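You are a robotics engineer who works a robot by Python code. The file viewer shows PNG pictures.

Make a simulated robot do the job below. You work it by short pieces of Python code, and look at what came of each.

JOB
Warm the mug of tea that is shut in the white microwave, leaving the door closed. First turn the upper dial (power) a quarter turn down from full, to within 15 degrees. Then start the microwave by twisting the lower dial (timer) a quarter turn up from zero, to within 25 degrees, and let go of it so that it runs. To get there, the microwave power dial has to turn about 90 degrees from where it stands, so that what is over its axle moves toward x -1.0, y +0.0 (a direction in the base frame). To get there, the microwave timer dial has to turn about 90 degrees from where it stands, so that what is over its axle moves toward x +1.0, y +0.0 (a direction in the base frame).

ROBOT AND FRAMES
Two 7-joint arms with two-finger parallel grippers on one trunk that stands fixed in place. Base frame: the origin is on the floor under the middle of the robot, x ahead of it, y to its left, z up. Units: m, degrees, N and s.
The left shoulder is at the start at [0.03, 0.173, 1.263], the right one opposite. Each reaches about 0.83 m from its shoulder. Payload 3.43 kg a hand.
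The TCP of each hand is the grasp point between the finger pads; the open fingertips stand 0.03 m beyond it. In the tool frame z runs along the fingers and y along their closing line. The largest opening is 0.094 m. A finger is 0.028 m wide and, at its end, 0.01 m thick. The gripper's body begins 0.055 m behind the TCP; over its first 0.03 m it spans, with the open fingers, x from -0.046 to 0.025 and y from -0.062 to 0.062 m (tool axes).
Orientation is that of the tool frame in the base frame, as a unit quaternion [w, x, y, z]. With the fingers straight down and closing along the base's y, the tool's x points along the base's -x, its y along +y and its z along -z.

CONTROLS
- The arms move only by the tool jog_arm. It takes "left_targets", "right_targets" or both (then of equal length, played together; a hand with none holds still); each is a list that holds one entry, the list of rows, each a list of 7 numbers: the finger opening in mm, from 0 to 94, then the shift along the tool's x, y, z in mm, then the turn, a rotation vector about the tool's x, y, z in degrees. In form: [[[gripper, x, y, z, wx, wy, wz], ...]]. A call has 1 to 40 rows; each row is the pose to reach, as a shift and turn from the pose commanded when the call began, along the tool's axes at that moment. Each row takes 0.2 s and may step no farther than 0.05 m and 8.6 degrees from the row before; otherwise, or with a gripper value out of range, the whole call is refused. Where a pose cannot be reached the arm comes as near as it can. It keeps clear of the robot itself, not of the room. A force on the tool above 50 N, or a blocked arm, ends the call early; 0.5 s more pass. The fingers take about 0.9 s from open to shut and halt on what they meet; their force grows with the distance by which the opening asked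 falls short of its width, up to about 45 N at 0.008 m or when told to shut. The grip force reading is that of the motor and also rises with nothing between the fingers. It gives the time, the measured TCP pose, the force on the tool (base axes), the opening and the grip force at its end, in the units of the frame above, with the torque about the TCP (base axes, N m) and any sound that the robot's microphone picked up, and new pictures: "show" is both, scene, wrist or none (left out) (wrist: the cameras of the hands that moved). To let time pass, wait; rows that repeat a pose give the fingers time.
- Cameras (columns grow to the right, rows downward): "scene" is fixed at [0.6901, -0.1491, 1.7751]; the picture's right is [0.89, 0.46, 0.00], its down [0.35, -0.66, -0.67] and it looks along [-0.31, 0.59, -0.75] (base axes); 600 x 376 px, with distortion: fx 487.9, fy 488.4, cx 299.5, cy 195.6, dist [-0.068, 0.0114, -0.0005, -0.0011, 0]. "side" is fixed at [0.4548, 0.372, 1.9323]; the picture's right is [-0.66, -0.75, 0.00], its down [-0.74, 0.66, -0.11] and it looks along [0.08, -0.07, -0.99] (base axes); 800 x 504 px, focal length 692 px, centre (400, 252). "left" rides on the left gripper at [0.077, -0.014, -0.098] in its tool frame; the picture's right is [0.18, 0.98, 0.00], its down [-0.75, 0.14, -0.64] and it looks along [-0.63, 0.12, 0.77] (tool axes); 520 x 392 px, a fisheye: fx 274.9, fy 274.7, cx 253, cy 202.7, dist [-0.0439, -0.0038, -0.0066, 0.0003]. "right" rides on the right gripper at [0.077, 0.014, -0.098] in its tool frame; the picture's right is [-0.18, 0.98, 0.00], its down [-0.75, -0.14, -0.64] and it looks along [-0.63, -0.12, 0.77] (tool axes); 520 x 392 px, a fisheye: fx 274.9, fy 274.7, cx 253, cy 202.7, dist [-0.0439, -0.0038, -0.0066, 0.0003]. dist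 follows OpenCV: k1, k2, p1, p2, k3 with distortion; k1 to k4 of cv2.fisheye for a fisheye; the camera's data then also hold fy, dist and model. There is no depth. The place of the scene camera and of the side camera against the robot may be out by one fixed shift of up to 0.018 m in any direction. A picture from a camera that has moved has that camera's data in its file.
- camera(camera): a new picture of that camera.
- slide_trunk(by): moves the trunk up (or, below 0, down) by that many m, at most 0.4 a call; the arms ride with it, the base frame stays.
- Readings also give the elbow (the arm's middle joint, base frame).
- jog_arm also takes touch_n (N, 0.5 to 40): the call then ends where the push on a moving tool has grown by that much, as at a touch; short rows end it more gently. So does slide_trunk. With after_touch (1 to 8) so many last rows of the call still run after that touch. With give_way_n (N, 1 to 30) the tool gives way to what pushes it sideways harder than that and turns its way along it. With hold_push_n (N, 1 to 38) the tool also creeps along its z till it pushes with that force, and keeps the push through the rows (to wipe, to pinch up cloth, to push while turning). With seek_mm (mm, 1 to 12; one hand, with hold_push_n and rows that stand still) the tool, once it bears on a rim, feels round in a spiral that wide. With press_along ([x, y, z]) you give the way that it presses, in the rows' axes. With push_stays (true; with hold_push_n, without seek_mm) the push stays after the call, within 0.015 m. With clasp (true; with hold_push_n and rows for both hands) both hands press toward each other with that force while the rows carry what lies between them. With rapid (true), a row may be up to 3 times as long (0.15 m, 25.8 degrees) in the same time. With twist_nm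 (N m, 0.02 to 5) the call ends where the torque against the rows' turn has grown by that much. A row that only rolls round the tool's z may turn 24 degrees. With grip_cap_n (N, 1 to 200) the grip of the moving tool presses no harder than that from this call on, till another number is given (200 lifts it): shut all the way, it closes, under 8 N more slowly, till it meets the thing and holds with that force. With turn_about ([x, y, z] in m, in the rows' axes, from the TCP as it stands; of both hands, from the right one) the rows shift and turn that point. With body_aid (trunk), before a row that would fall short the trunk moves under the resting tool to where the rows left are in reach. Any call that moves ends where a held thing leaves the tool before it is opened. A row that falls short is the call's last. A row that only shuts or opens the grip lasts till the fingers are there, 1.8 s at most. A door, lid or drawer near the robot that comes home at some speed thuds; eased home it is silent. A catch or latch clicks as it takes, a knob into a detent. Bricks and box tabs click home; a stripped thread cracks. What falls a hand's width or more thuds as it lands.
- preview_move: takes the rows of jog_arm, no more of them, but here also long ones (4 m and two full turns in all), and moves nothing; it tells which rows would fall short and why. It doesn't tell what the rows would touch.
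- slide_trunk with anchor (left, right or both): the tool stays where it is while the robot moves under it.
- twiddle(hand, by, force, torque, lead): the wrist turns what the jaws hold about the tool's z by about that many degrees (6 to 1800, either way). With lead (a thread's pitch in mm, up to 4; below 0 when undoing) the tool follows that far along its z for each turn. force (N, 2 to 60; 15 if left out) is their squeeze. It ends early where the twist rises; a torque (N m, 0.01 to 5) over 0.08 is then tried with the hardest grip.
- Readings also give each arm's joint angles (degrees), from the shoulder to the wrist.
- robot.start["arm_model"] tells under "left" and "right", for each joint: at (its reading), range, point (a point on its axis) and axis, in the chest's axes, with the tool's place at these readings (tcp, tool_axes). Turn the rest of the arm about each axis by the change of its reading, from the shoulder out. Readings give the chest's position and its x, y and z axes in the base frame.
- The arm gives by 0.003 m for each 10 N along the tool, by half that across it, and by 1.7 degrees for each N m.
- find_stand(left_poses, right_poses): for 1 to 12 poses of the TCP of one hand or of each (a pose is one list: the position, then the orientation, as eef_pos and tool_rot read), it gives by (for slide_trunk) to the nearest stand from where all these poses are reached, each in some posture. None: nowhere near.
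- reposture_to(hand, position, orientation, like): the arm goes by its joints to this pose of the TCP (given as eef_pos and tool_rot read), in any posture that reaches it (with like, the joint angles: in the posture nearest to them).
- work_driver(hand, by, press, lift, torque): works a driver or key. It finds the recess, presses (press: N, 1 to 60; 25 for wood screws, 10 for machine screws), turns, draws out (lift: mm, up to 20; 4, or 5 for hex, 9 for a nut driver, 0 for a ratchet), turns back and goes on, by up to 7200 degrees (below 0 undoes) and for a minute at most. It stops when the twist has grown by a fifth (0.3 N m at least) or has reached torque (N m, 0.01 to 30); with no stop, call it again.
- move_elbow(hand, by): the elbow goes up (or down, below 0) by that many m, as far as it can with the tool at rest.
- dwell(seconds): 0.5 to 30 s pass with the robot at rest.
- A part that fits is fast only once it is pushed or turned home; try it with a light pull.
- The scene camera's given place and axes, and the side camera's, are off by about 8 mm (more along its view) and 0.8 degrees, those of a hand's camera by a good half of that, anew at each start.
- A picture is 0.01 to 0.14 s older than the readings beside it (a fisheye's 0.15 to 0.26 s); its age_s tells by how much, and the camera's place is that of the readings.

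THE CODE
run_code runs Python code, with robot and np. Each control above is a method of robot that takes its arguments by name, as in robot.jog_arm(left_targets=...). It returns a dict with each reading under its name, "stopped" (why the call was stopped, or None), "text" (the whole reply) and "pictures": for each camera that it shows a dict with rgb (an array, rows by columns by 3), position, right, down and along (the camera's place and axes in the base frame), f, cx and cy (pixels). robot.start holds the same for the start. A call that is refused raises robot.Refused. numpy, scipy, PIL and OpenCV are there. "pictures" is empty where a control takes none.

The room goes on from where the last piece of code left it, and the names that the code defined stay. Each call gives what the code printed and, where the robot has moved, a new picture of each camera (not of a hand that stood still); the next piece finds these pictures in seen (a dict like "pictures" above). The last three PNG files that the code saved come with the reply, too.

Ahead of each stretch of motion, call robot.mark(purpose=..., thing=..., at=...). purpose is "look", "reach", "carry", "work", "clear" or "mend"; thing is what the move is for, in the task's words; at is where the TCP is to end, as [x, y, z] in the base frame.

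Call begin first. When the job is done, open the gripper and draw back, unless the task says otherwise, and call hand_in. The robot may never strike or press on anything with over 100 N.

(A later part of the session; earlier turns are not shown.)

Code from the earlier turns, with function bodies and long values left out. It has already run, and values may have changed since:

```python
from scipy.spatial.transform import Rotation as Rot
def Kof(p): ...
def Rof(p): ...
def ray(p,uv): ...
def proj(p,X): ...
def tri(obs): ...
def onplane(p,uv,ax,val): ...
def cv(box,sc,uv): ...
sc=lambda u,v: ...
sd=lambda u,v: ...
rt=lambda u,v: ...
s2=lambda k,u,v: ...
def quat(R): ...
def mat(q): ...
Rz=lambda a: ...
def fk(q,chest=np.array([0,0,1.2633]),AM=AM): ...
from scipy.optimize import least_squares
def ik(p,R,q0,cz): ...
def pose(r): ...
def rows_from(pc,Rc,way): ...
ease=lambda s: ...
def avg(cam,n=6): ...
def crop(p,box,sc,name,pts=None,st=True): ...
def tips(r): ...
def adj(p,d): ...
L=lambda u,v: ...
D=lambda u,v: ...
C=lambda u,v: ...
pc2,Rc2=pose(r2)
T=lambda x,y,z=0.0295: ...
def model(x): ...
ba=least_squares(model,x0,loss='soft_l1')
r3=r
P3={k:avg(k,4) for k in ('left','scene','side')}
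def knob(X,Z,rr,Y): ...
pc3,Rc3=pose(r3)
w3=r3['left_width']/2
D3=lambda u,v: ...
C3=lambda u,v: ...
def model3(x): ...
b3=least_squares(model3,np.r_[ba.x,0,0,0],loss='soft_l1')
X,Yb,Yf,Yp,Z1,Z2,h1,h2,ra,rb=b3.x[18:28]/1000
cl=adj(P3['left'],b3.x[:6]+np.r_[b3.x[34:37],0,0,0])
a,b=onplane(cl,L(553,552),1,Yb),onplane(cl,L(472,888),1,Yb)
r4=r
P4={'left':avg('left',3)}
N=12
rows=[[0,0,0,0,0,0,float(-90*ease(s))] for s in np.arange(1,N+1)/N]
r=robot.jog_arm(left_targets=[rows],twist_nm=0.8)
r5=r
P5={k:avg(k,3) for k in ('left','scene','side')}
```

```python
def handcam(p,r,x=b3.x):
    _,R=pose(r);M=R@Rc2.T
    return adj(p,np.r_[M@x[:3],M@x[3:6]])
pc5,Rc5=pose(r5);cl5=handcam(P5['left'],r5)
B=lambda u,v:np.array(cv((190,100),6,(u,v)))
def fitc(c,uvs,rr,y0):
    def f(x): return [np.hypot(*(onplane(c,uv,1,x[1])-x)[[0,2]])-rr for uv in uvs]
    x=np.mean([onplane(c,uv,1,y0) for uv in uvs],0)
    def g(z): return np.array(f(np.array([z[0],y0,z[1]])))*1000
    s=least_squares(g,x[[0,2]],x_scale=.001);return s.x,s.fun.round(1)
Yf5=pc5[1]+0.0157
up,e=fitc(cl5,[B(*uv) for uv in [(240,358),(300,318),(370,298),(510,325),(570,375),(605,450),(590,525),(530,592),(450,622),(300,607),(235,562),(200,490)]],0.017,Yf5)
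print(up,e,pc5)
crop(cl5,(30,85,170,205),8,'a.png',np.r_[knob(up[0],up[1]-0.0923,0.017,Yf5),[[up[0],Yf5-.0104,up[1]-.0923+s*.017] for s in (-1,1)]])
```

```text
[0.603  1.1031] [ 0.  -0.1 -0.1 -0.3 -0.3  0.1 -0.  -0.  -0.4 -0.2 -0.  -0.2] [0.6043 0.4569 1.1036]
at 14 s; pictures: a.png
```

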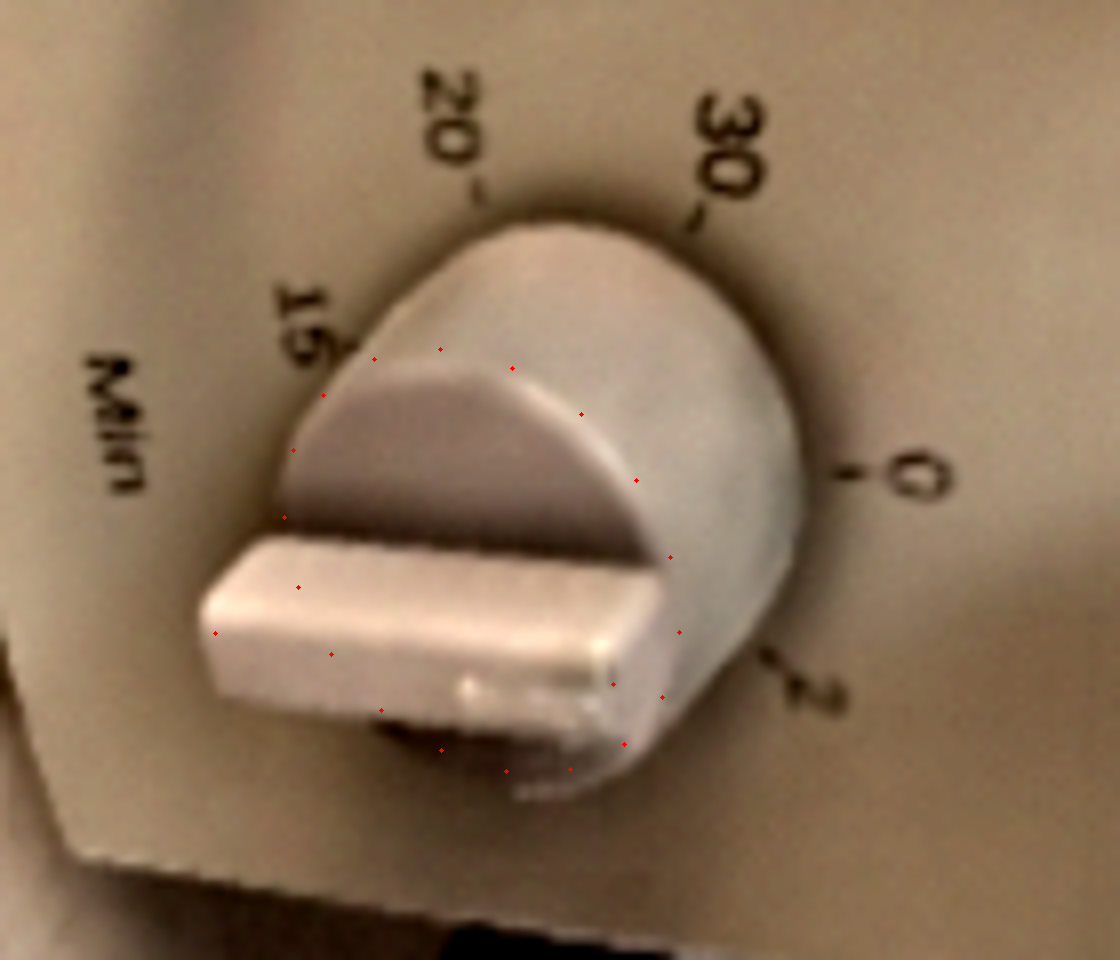

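```python
E=lambda u,v:np.array(cv((30,85),8,(u,v)))
lo,e=fitc(cl5,[E(*uv) for uv in [(278,510),(300,440),(350,388),(420,366),(500,378),(570,425),(625,495),(655,560),(630,770),(570,795),(510,797),(440,775),(385,735)]],0.017,Yf5)
print(lo,e,lo-up)
a,b=onplane(cl5,E(603,700),1,Yf5-.0104),onplane(cl5,E(208,650),1,Yf5-.0104);print('timer bar angle',np.degrees(np.arctan2((a-b)[0],(a-b)[2])))
dz=float(lo[1]-up[1]);assert -0.096<dz<-0.090
pc,Rc=pose(r);pg=pc+[0.0003,0,dz]
robot.mark(purpose='clear',thing='microwave power dial',at=pc.tolist())
r=robot.jog_arm(left_targets=[[[58,0,0,0,0,0,0]]]);print(r['left_width'],r['stopped'],r.get('heard'))
assert r['left_width']>0.054
U=[(-.008,0),(-.022,0),(-.035,.04),(-.043,.2),(-.046,.5),(-.043,.8),(-.035,.96),(-.024,1),(-.013,1),(-.004,1),(0,1)]
way=[(58,pc+[0.0003*s,dy,dz*s],Rc) for dy,s in U]
rows=rows_from(pc,Rc,way);t=robot.preview_move(left_targets=[rows])['text'];print(t);assert 'every row is in reach' in t
robot.mark(purpose='reach',thing='microwave timer dial',at=pg.tolist())
r=robot.jog_arm(left_targets=[rows]);print(r['text'])
r6=r;P6={k:avg(k,3) for k in ('left','scene','side')}
crop(P6['left'],(190,100,330,240),6,'a.png');crop(P6['left'],(330,130,470,270),6,'b.png');crop(P6['scene'],(365,165,455,300),8,'c.png')
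```

```text
[0.6049 1.0102] [ 0.4  0.3  0.3  0.5  0.8  0.5 -0.  -0.3  0.8  0.6  0.6  0.5  0.1] [ 0.0018 -0.0929]
timer bar angle -0.3224590528961223
0.0579 None None
every row is in reach
time_s: 17.7
left_eef_pos: [0.6057, 0.4558, 1.0122]
left_tool_rot: [-0.001, -0.001, 0.708, 0.706]
left_contact_force: [-0.3, -0.1, -0.5]
left_torque: [0.01, 0.0, 0.0]
left_width: 0.0579
left_finger_force: 0.0
left_joint angles: [7.2, 65.6, -4.0, 55.4, -108.4, 91.2, 32.6]
left_elbow: [0.335, 0.2474, 1.1428]
right_eef_pos: [0.4288, 0.0154, 1.0856]
right_tool_rot: [-0.001, -0.001, 1.0, 0.0]
right_contact_force: [0.6, -0.5, 0.3]
right_torque: [-0.02, -0.05, -0.02]
right_width: 0.094
right_finger_force: 0.0
right_joint angles: [-35.3, 30.8, -3.9, 87.8, -15.6, 73.0, 38.0]
right_elbow: [0.1929, -0.1581, 1.3461]
left joints allow a turn about the tool's z of: [200.0, -140.0]
trunk travel left (down, up): [-0.18, 0.23]
chest position: [0.0001, -0.0001, 1.0634]
chest axes: [[1.0, 0.0, 0.0], [0.0, 1.0, 0.0], [0.0, 0.0, 1.0]]
at 18 s; pictures: scene, left, side, a.png, b.png, c.png
```

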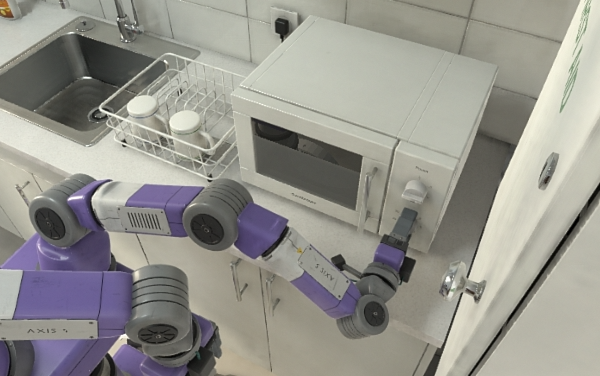

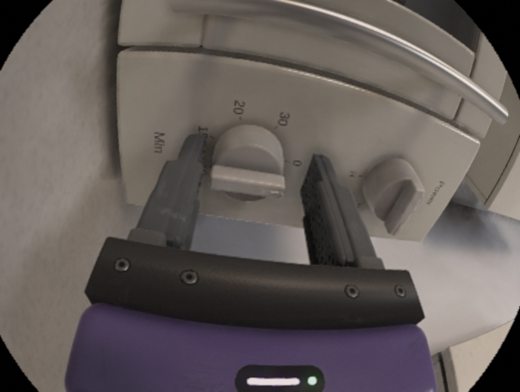

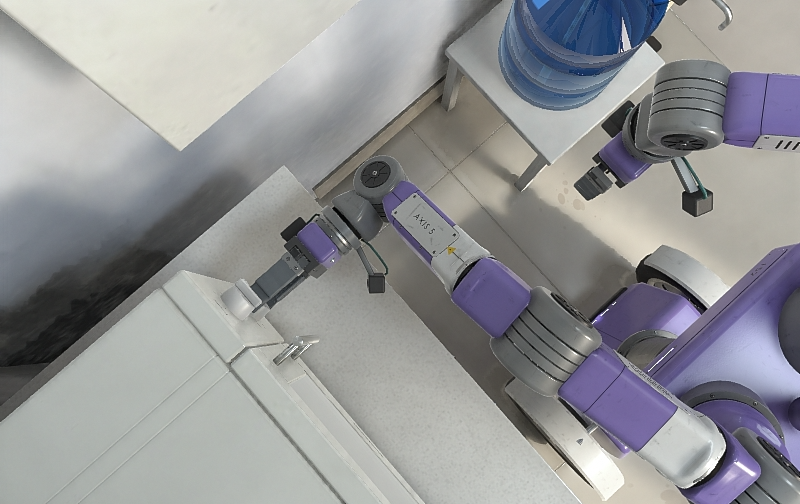

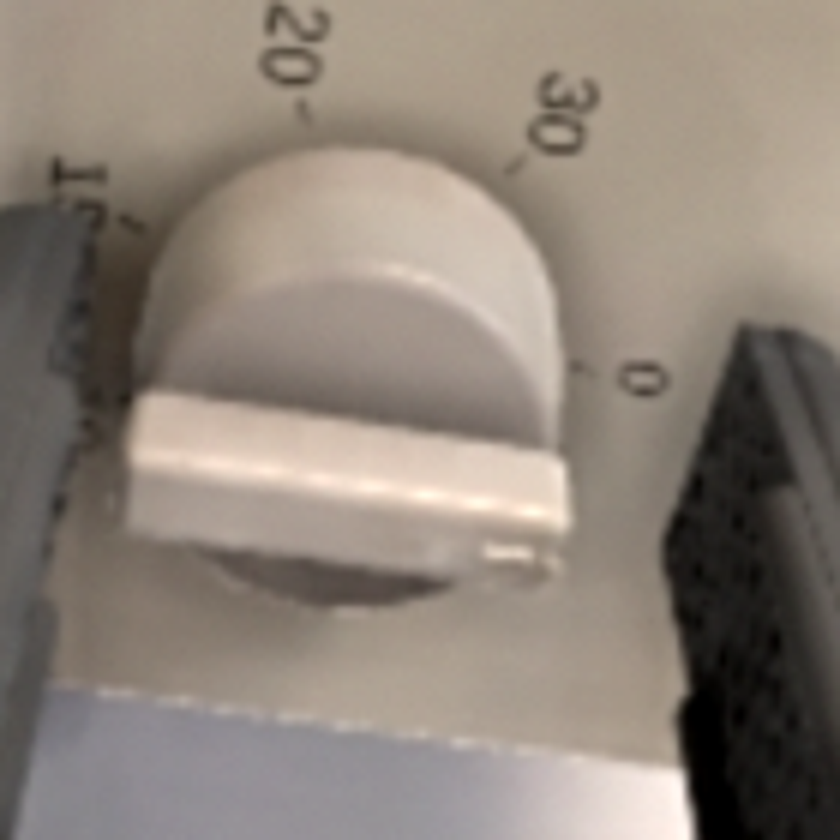

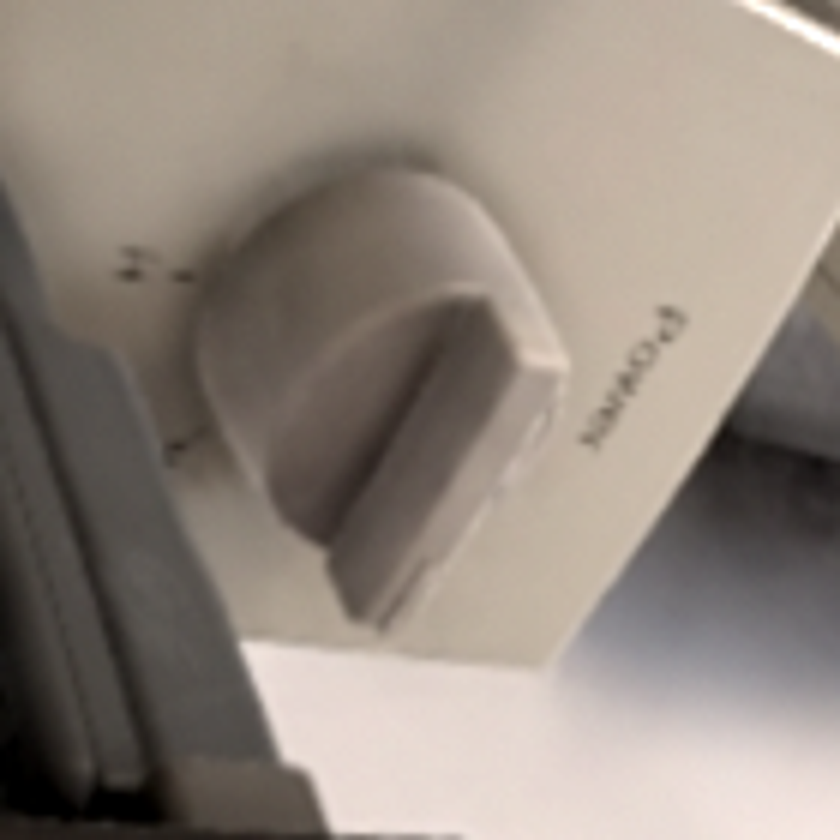

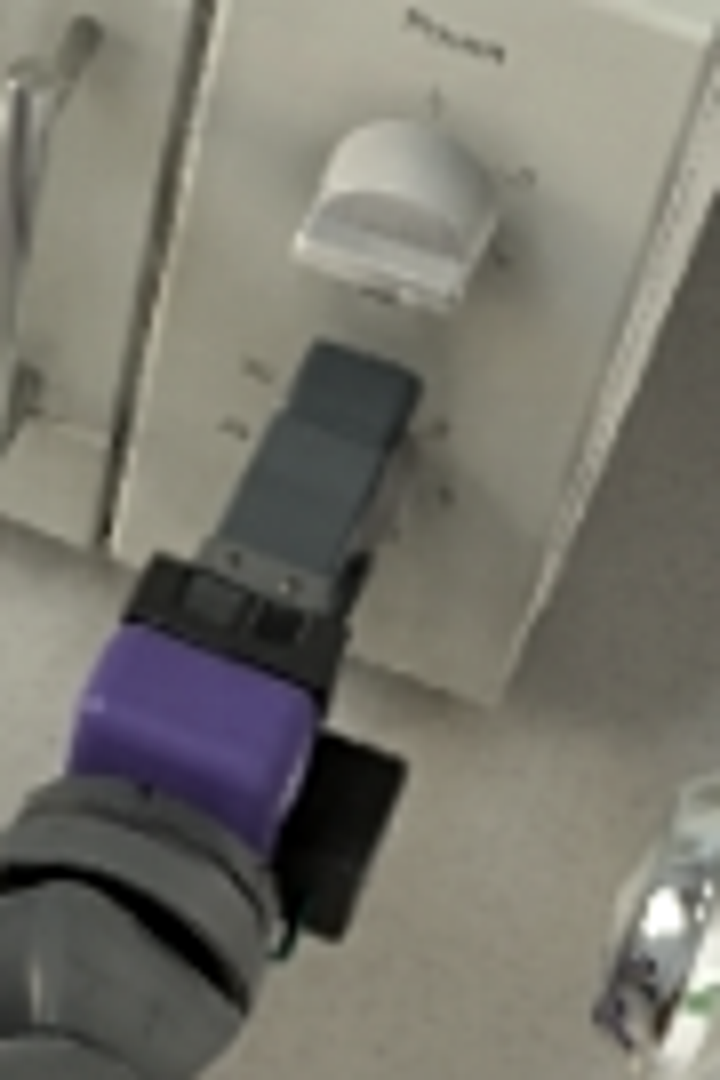

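```python
pc6,Rc6=pose(r6);cl6=handcam(P6['left'],r6)
F=lambda u,v:np.array(cv((330,130),6,(u,v)));G=lambda u,v:np.array(cv((365,165),8,(u,v)))
a,b=onplane(cl6,F(522,365),1,Yf5-.0104),onplane(cl6,F(360,624),1,Yf5-.0104);print('power bar (hand cam)',np.degrees(np.arctan2((a-b)[0],(a-b)[2])),a,b)
cc=adj(P6['scene'],b3.x[12:18]);a,b=onplane(cc,G(295,245),1,Yb),onplane(cc,G(455,295),1,Yb);print('power bar (scene)',np.degrees(np.arctan2((a-b)[0],(a-b)[2])))
uv=[B(*q) for q in [(160,378),(200,325),(260,287),(330,272),(400,278),(470,308),(520,360),(545,430),(440,590),(350,605),(280,595),(215,560)]]
for y in (Yf5-.003,Yf5,Yf5+.003):
    lo,e=fitc(cl6,uv,0.017,y);print(y,Rc6.T@(np.array([lo[0],y,lo[1]])-pc6)*1000,e)
print('held power dial was at',Rc5.T@(np.array([up[0],Yf5,up[1]])-pc5)*1000)
```

```text
power bar (hand cam) -90.30028806764521 [0.5845 0.4622 1.0956] [0.6177 0.4622 1.0958]
power bar (scene) -94.35661707120606
0.46959999999999996 [ 6.5119 -5.4445 13.8339] [-0.9 -0.8 -0.6 -0.6 -0.6 -0.7 -1.  -1.1 -0.9 -1.2 -1.1 -1.3]
0.47259999999999996 [ 4.598  -5.186  16.8278] [-0.5 -0.4 -0.3 -0.3 -0.3 -0.3 -0.6 -0.7 -0.4 -0.6 -0.6 -0.8]
0.47559999999999997 [ 2.6806 -4.9242 19.8217] [-0.1 -0.1  0.1  0.1  0.1  0.  -0.2 -0.3  0.2 -0.1 -0.  -0.3]
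held power dial was at [ 1.2593 -0.443  15.7031]
at 18 s; pictures: none, as the robot has not moved
```

```python
d=[2.0,-4.6,3.0]
robot.mark(purpose='reach',thing='microwave timer dial',at=(pc6+Rc6@np.array(d)/1000).tolist())
r=robot.jog_arm(left_targets=[[[50]+d+[0,0,0],[0]+d+[0,0,0]]],grip_cap_n=22);print(r['text'])
r7=r;P7={'left':avg('left',3)}
crop(P7['left'],(190,100,330,240),6,'a.png')
```

```text
time_s: 19.2
left_eef_pos: [0.6017, 0.4592, 1.0071]
left_tool_rot: [0.0, -0.001, 0.709, 0.706]
left_contact_force: [-0.4, -0.4, 0.1]
left_torque: [-0.02, 0.02, 0.01]
left_width: 0.039
left_finger_force: 22.7
left_joint angles: [7.5, 65.6, -4.2, 56.1, -108.3, 91.1, 33.4]
left_elbow: [0.3344, 0.2476, 1.1425]
right_eef_pos: [0.4289, 0.0154, 1.0856]
right_tool_rot: [-0.001, -0.001, 1.0, 0.0]
right_contact_force: [0.3, -0.4, 1.6]
right_torque: [0.03, 0.0, 0.02]
right_width: 0.094
right_finger_force: 0.1
right_joint angles: [-35.3, 30.8, -3.9, 87.8, -15.6, 73.0, 38.0]
right_elbow: [0.1929, -0.1581, 1.3461]
left joints allow a turn about the tool's z of: [200.0, -140.0]
trunk travel left (down, up): [-0.18, 0.23]
chest position: [0.0001, -0.0001, 1.0634]
chest axes: [[1.0, 0.0, 0.0], [0.0, 1.0, 0.0], [0.0, 0.0, 1.0]]
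at 19 s; pictures: scene, left, side, a.png
```

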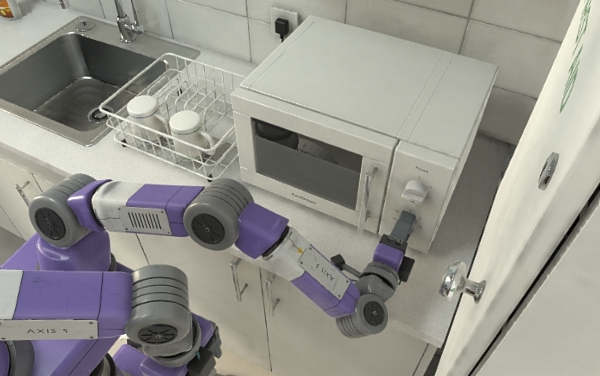

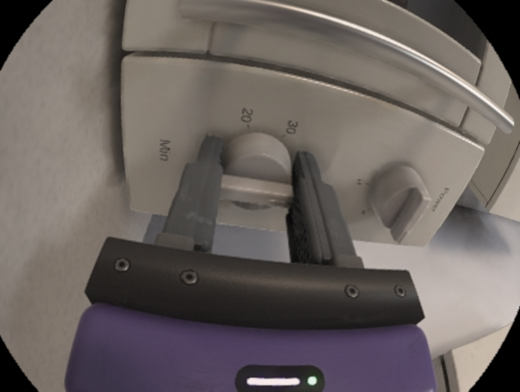

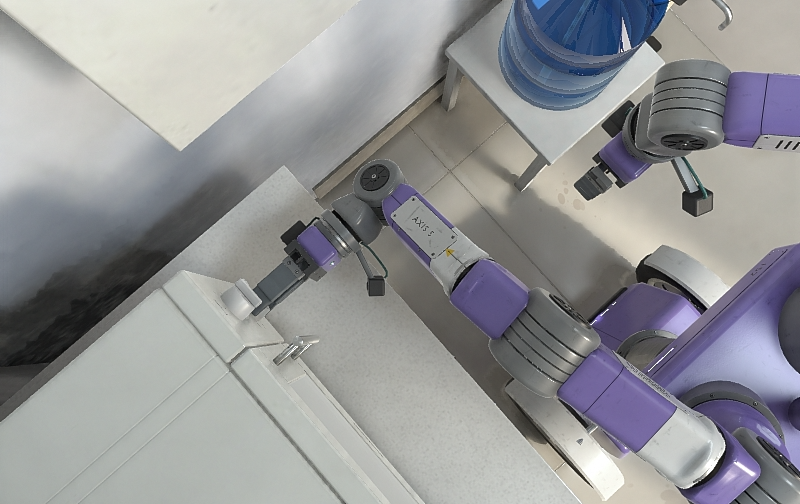

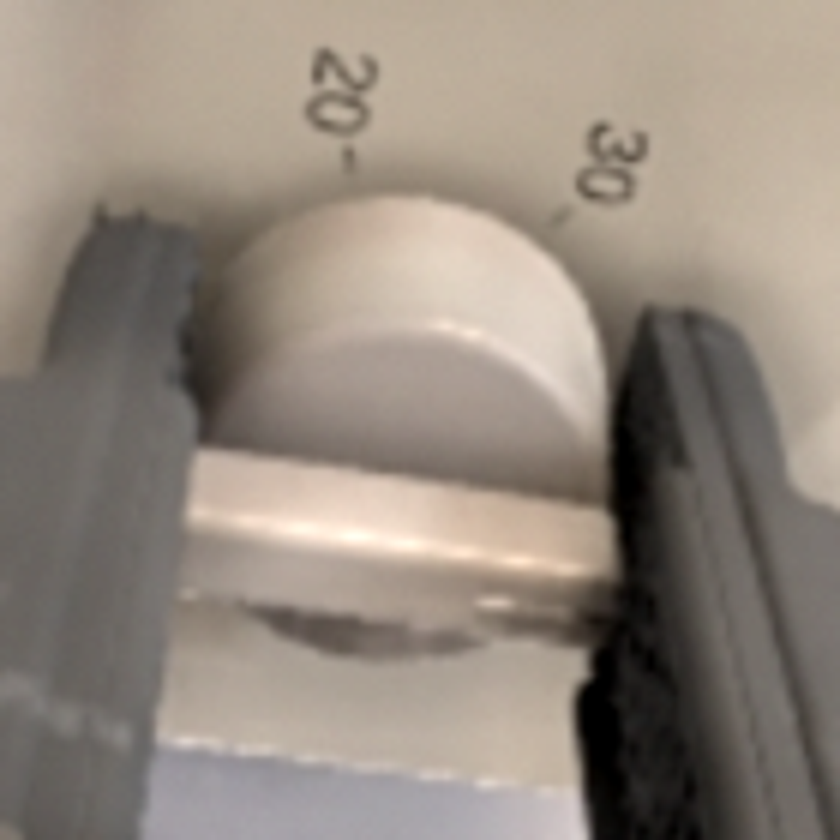

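```python
robot.mark(purpose='work',thing='microwave timer dial',at=list(map(float,r['left_eef_pos'])))
N=12
rows=[[0,0,0,0,0,0,float(91*ease(s))] for s in np.arange(1,N+1)/N]
r=robot.jog_arm(left_targets=[rows],twist_nm=0.8,turn_about=[-0.001,0,0]);print(r['text'])
r8=r;P8={k:avg(k,3) for k in ('left','scene')}
print(np.degrees(Rot.from_matrix(pose(r7)[1].T@pose(r8)[1]).as_rotvec()))
crop(P8['left'],(190,100,330,240),6,'a.png');crop(P8['scene'],(225,80,465,280),4,'c.png',st=False)
```

```text
time_s: 21.9
left_eef_pos: [0.6032, 0.4582, 1.0093]
left_tool_rot: [-0.505, 0.505, 0.496, 0.495]
left_contact_force: [3.6, 2.2, 3.1]
left_torque: [0.17, -0.04, 0.01]
left_width: 0.039
left_finger_force: 22.7
left_joint angles: [4.5, 66.1, -10.9, 55.3, -103.0, 88.2, -57.5]
left_elbow: [0.3365, 0.2376, 1.1452]
right_eef_pos: [0.4289, 0.0154, 1.0855]
right_tool_rot: [-0.001, -0.001, 1.0, 0.0]
right_contact_force: [-0.8, 1.2, -0.2]
right_torque: [0.0, -0.01, 0.03]
right_width: 0.094
right_finger_force: 0.1
right_joint angles: [-35.3, 30.8, -3.9, 87.7, -15.6, 73.1, 38.0]
right_elbow: [0.1939, -0.1572, 1.3459]
left joints allow a turn about the tool's z of: [110.0, -230.0]
trunk travel left (down, up): [-0.18, 0.23]
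chest position: [0.0014, -0.001, 1.062]
chest axes: [[1.0, 0.0, -0.0001], [0.0, 1.0, 0.0], [0.0001, 0.0, 1.0]]
[-0.1637  0.13   91.1689]
at 23 s; pictures: scene, left, side, a.png, c.png
```

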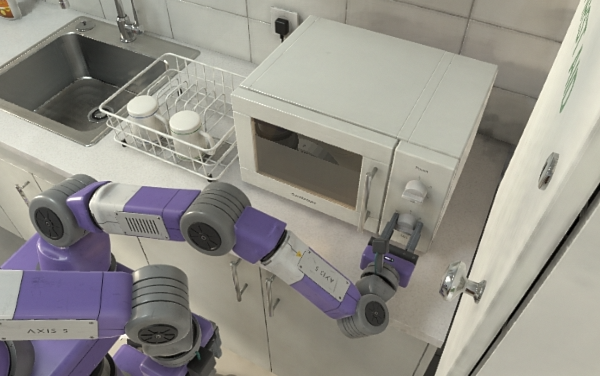

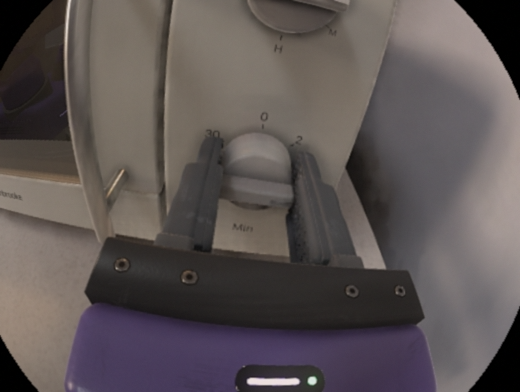

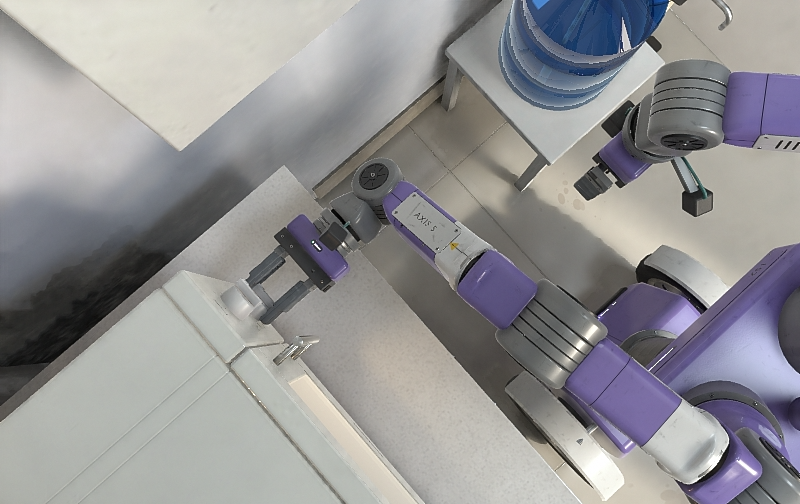

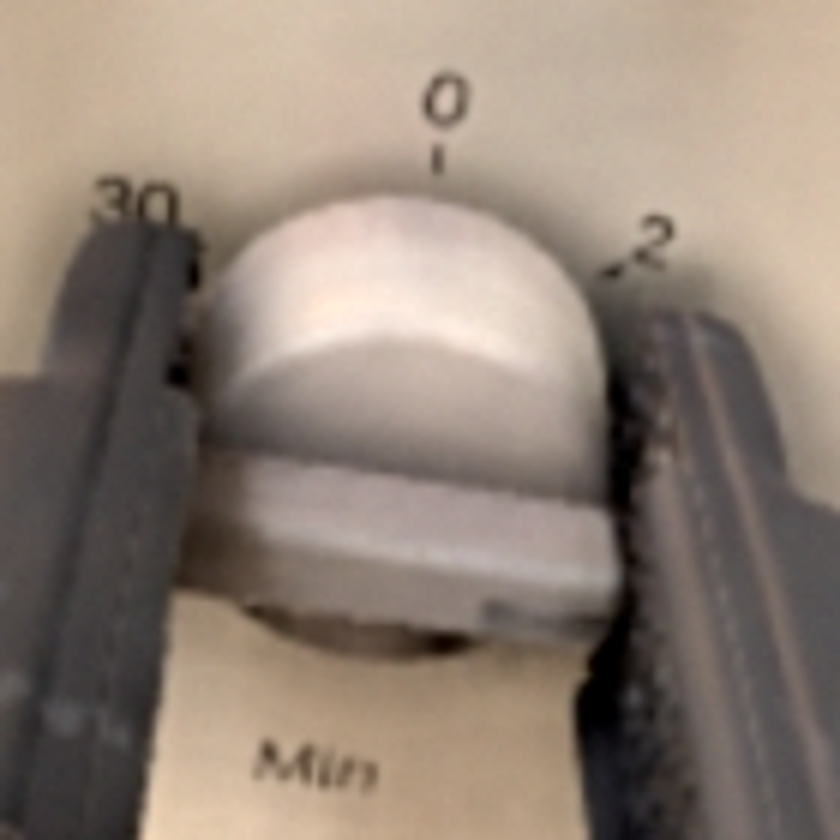

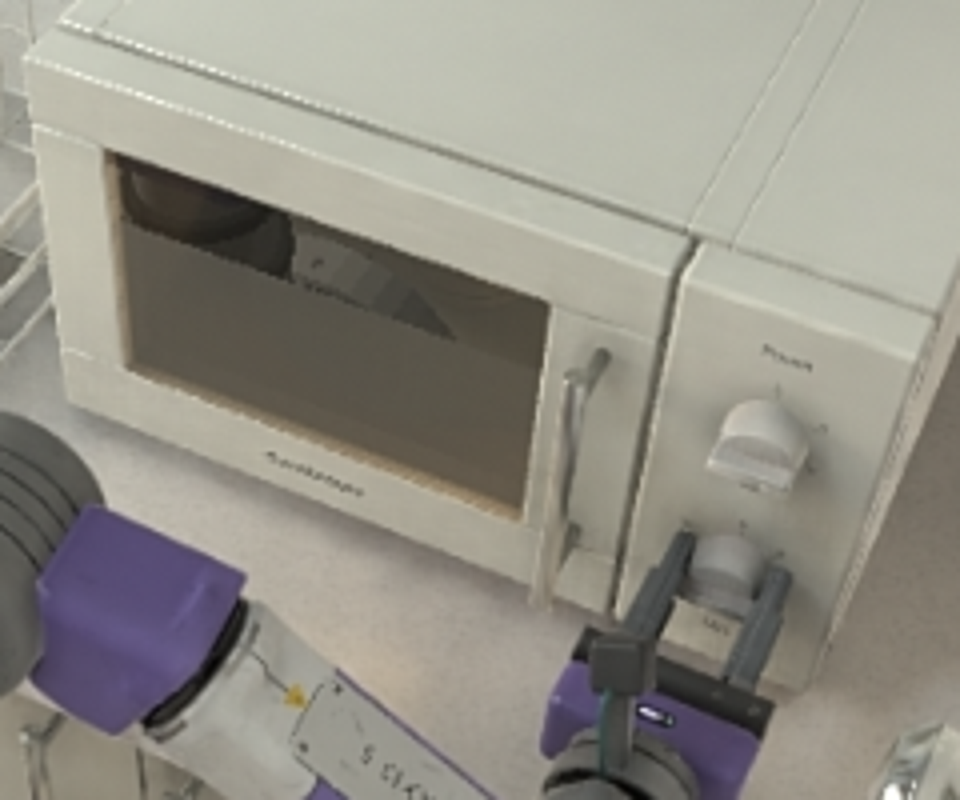

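```python
pc,Rc=pose(r)
robot.mark(purpose='clear',thing='microwave timer dial',at=(pc+Rc@np.array([0,0,-0.09])).tolist())
N=7
rows=[[62,0,0,0,0,0,0]]+[[float(62+(28*ease(s) if s>0.4 else 0)),0,0,float(-90*ease(s)),0,0,0] for s in np.arange(1,N+1)/N]
r=robot.jog_arm(left_targets=[rows],show='both');print(r['text'])
r9=r;P9=r['pictures']
crop(P9['left'],(190,0,340,170),6,'a.png');crop(P9['scene'],(225,80,465,280),4,'c.png',st=False)
```

```text
time_s: 26.6
left_eef_pos: [0.6023, 0.3692, 1.0099]
left_tool_rot: [-0.503, 0.507, 0.496, 0.494]
left_contact_force: [-0.1, -0.4, 0.9]
left_torque: [0.03, -0.03, -0.04]
left_width: 0.0888
left_finger_force: 0.0
left_joint angles: [-3.8, 67.4, -9.8, 59.0, -98.8, 96.2, -55.6]
left_elbow: [0.3425, 0.1907, 1.1569]
right_eef_pos: [0.4288, 0.0153, 1.0856]
right_tool_rot: [-0.001, -0.001, 1.0, 0.0]
right_contact_force: [0.2, 0.2, 0.3]
right_torque: [0.0, 0.01, 0.01]
right_width: 0.094
right_finger_force: 0.1
right_joint angles: [-35.3, 30.7, -3.9, 87.7, -15.6, 73.1, 38.0]
right_elbow: [0.1939, -0.1572, 1.3459]
left joints allow a turn about the tool's z of: [110.0, -230.0]
trunk travel left (down, up): [-0.18, 0.23]
chest position: [0.0013, -0.0011, 1.062]
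chest axes: [[1.0, 0.0, 0.0], [0.0, 1.0, 0.0001], [0.0, -0.0001, 1.0]]
at 27 s; pictures: scene, left, side, a.png, c.png
```

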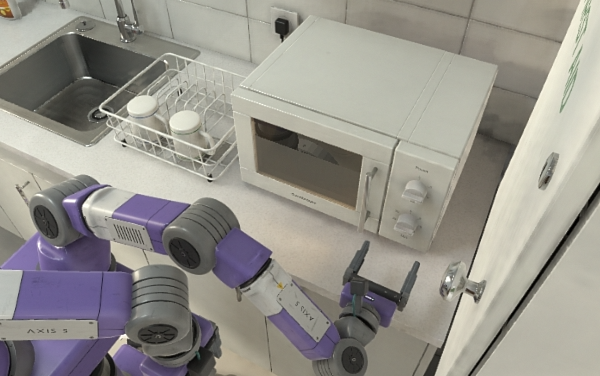

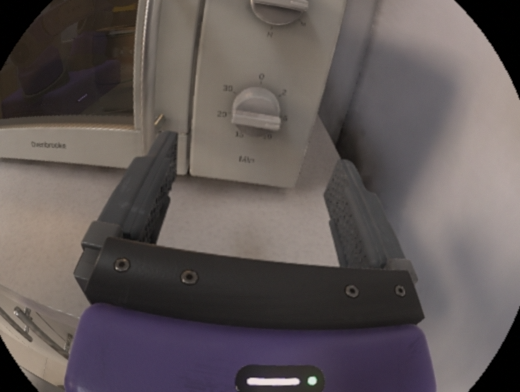

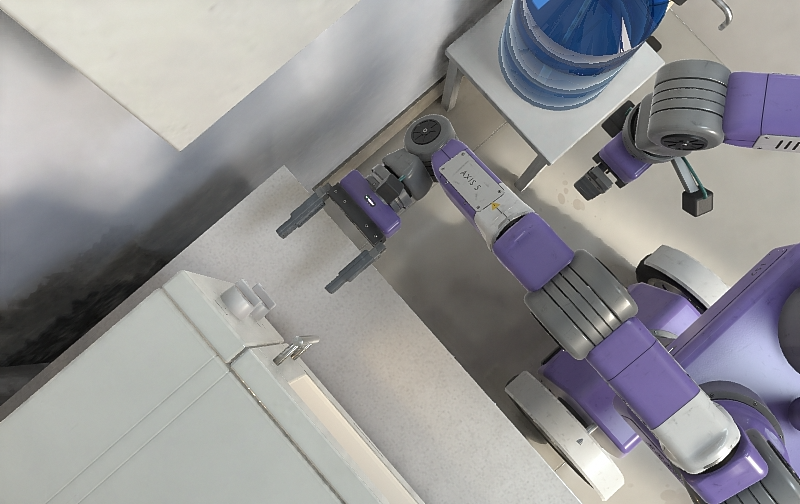

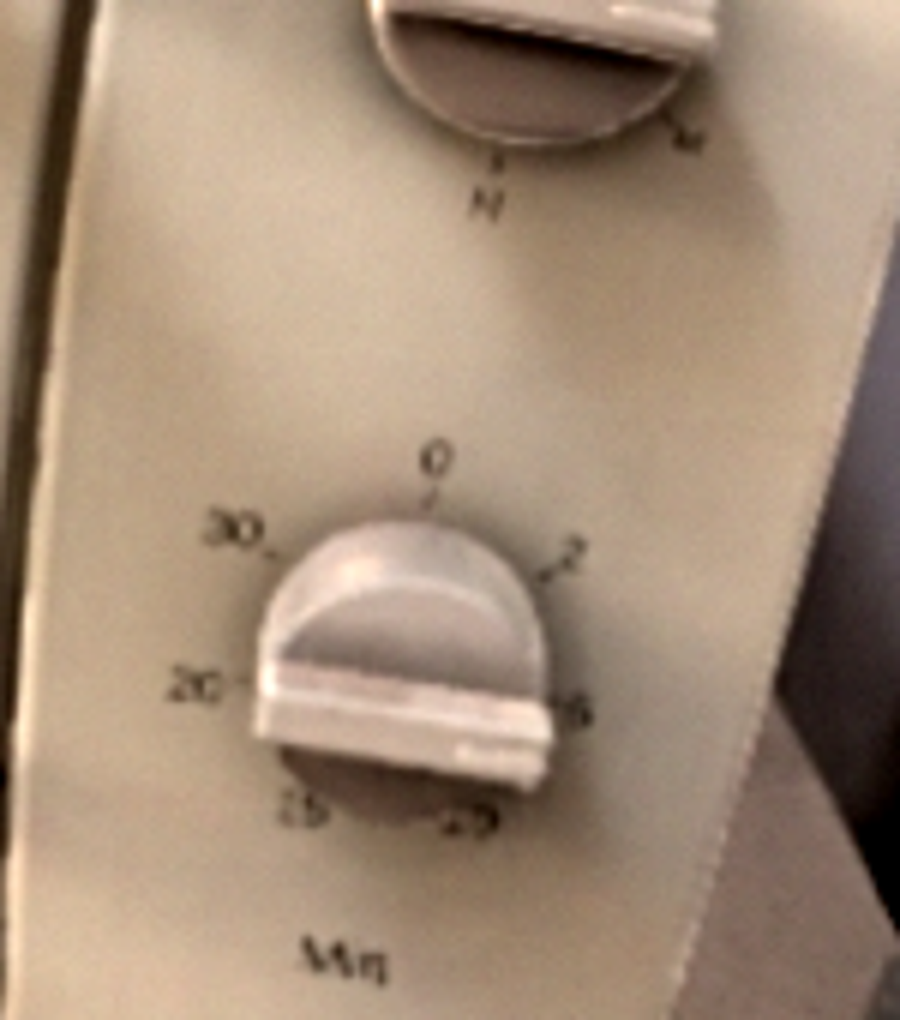

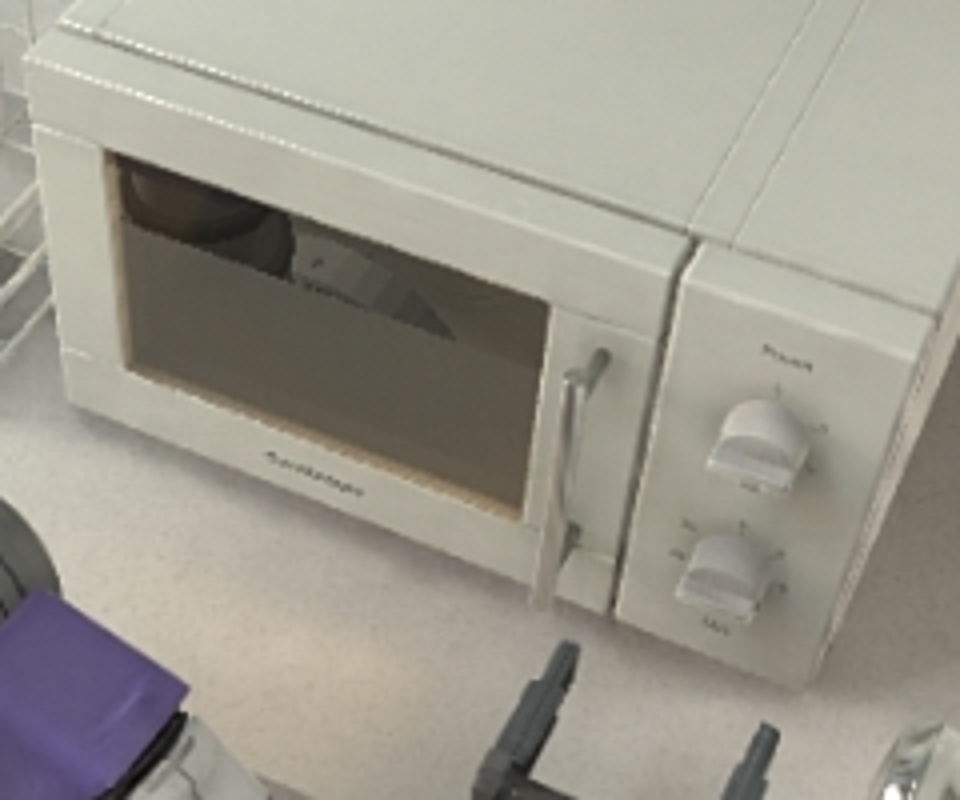

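```python
cl9=handcam(P9['left'],r9);H=lambda u,v:np.array(cv((190,0),6,(u,v)))
for n,u,v in (('timer',(535,786),(260,737)),('power',(690,60),(395,10))):
    a,b=onplane(cl9,H(*u),1,0.462),onplane(cl9,H(*v),1,0.462);print(n,'pointer from top, toward +x:',round(float(np.degrees(np.arctan2((a-b)[0],(a-b)[2]))),1))
```

```text
timer pointer from top, toward +x: 91.7
power pointer from top, toward +x: 88.5
at 27 s; pictures: none, as the robot has not moved
```

Request:
hand_in()

```text
Handed in.
```

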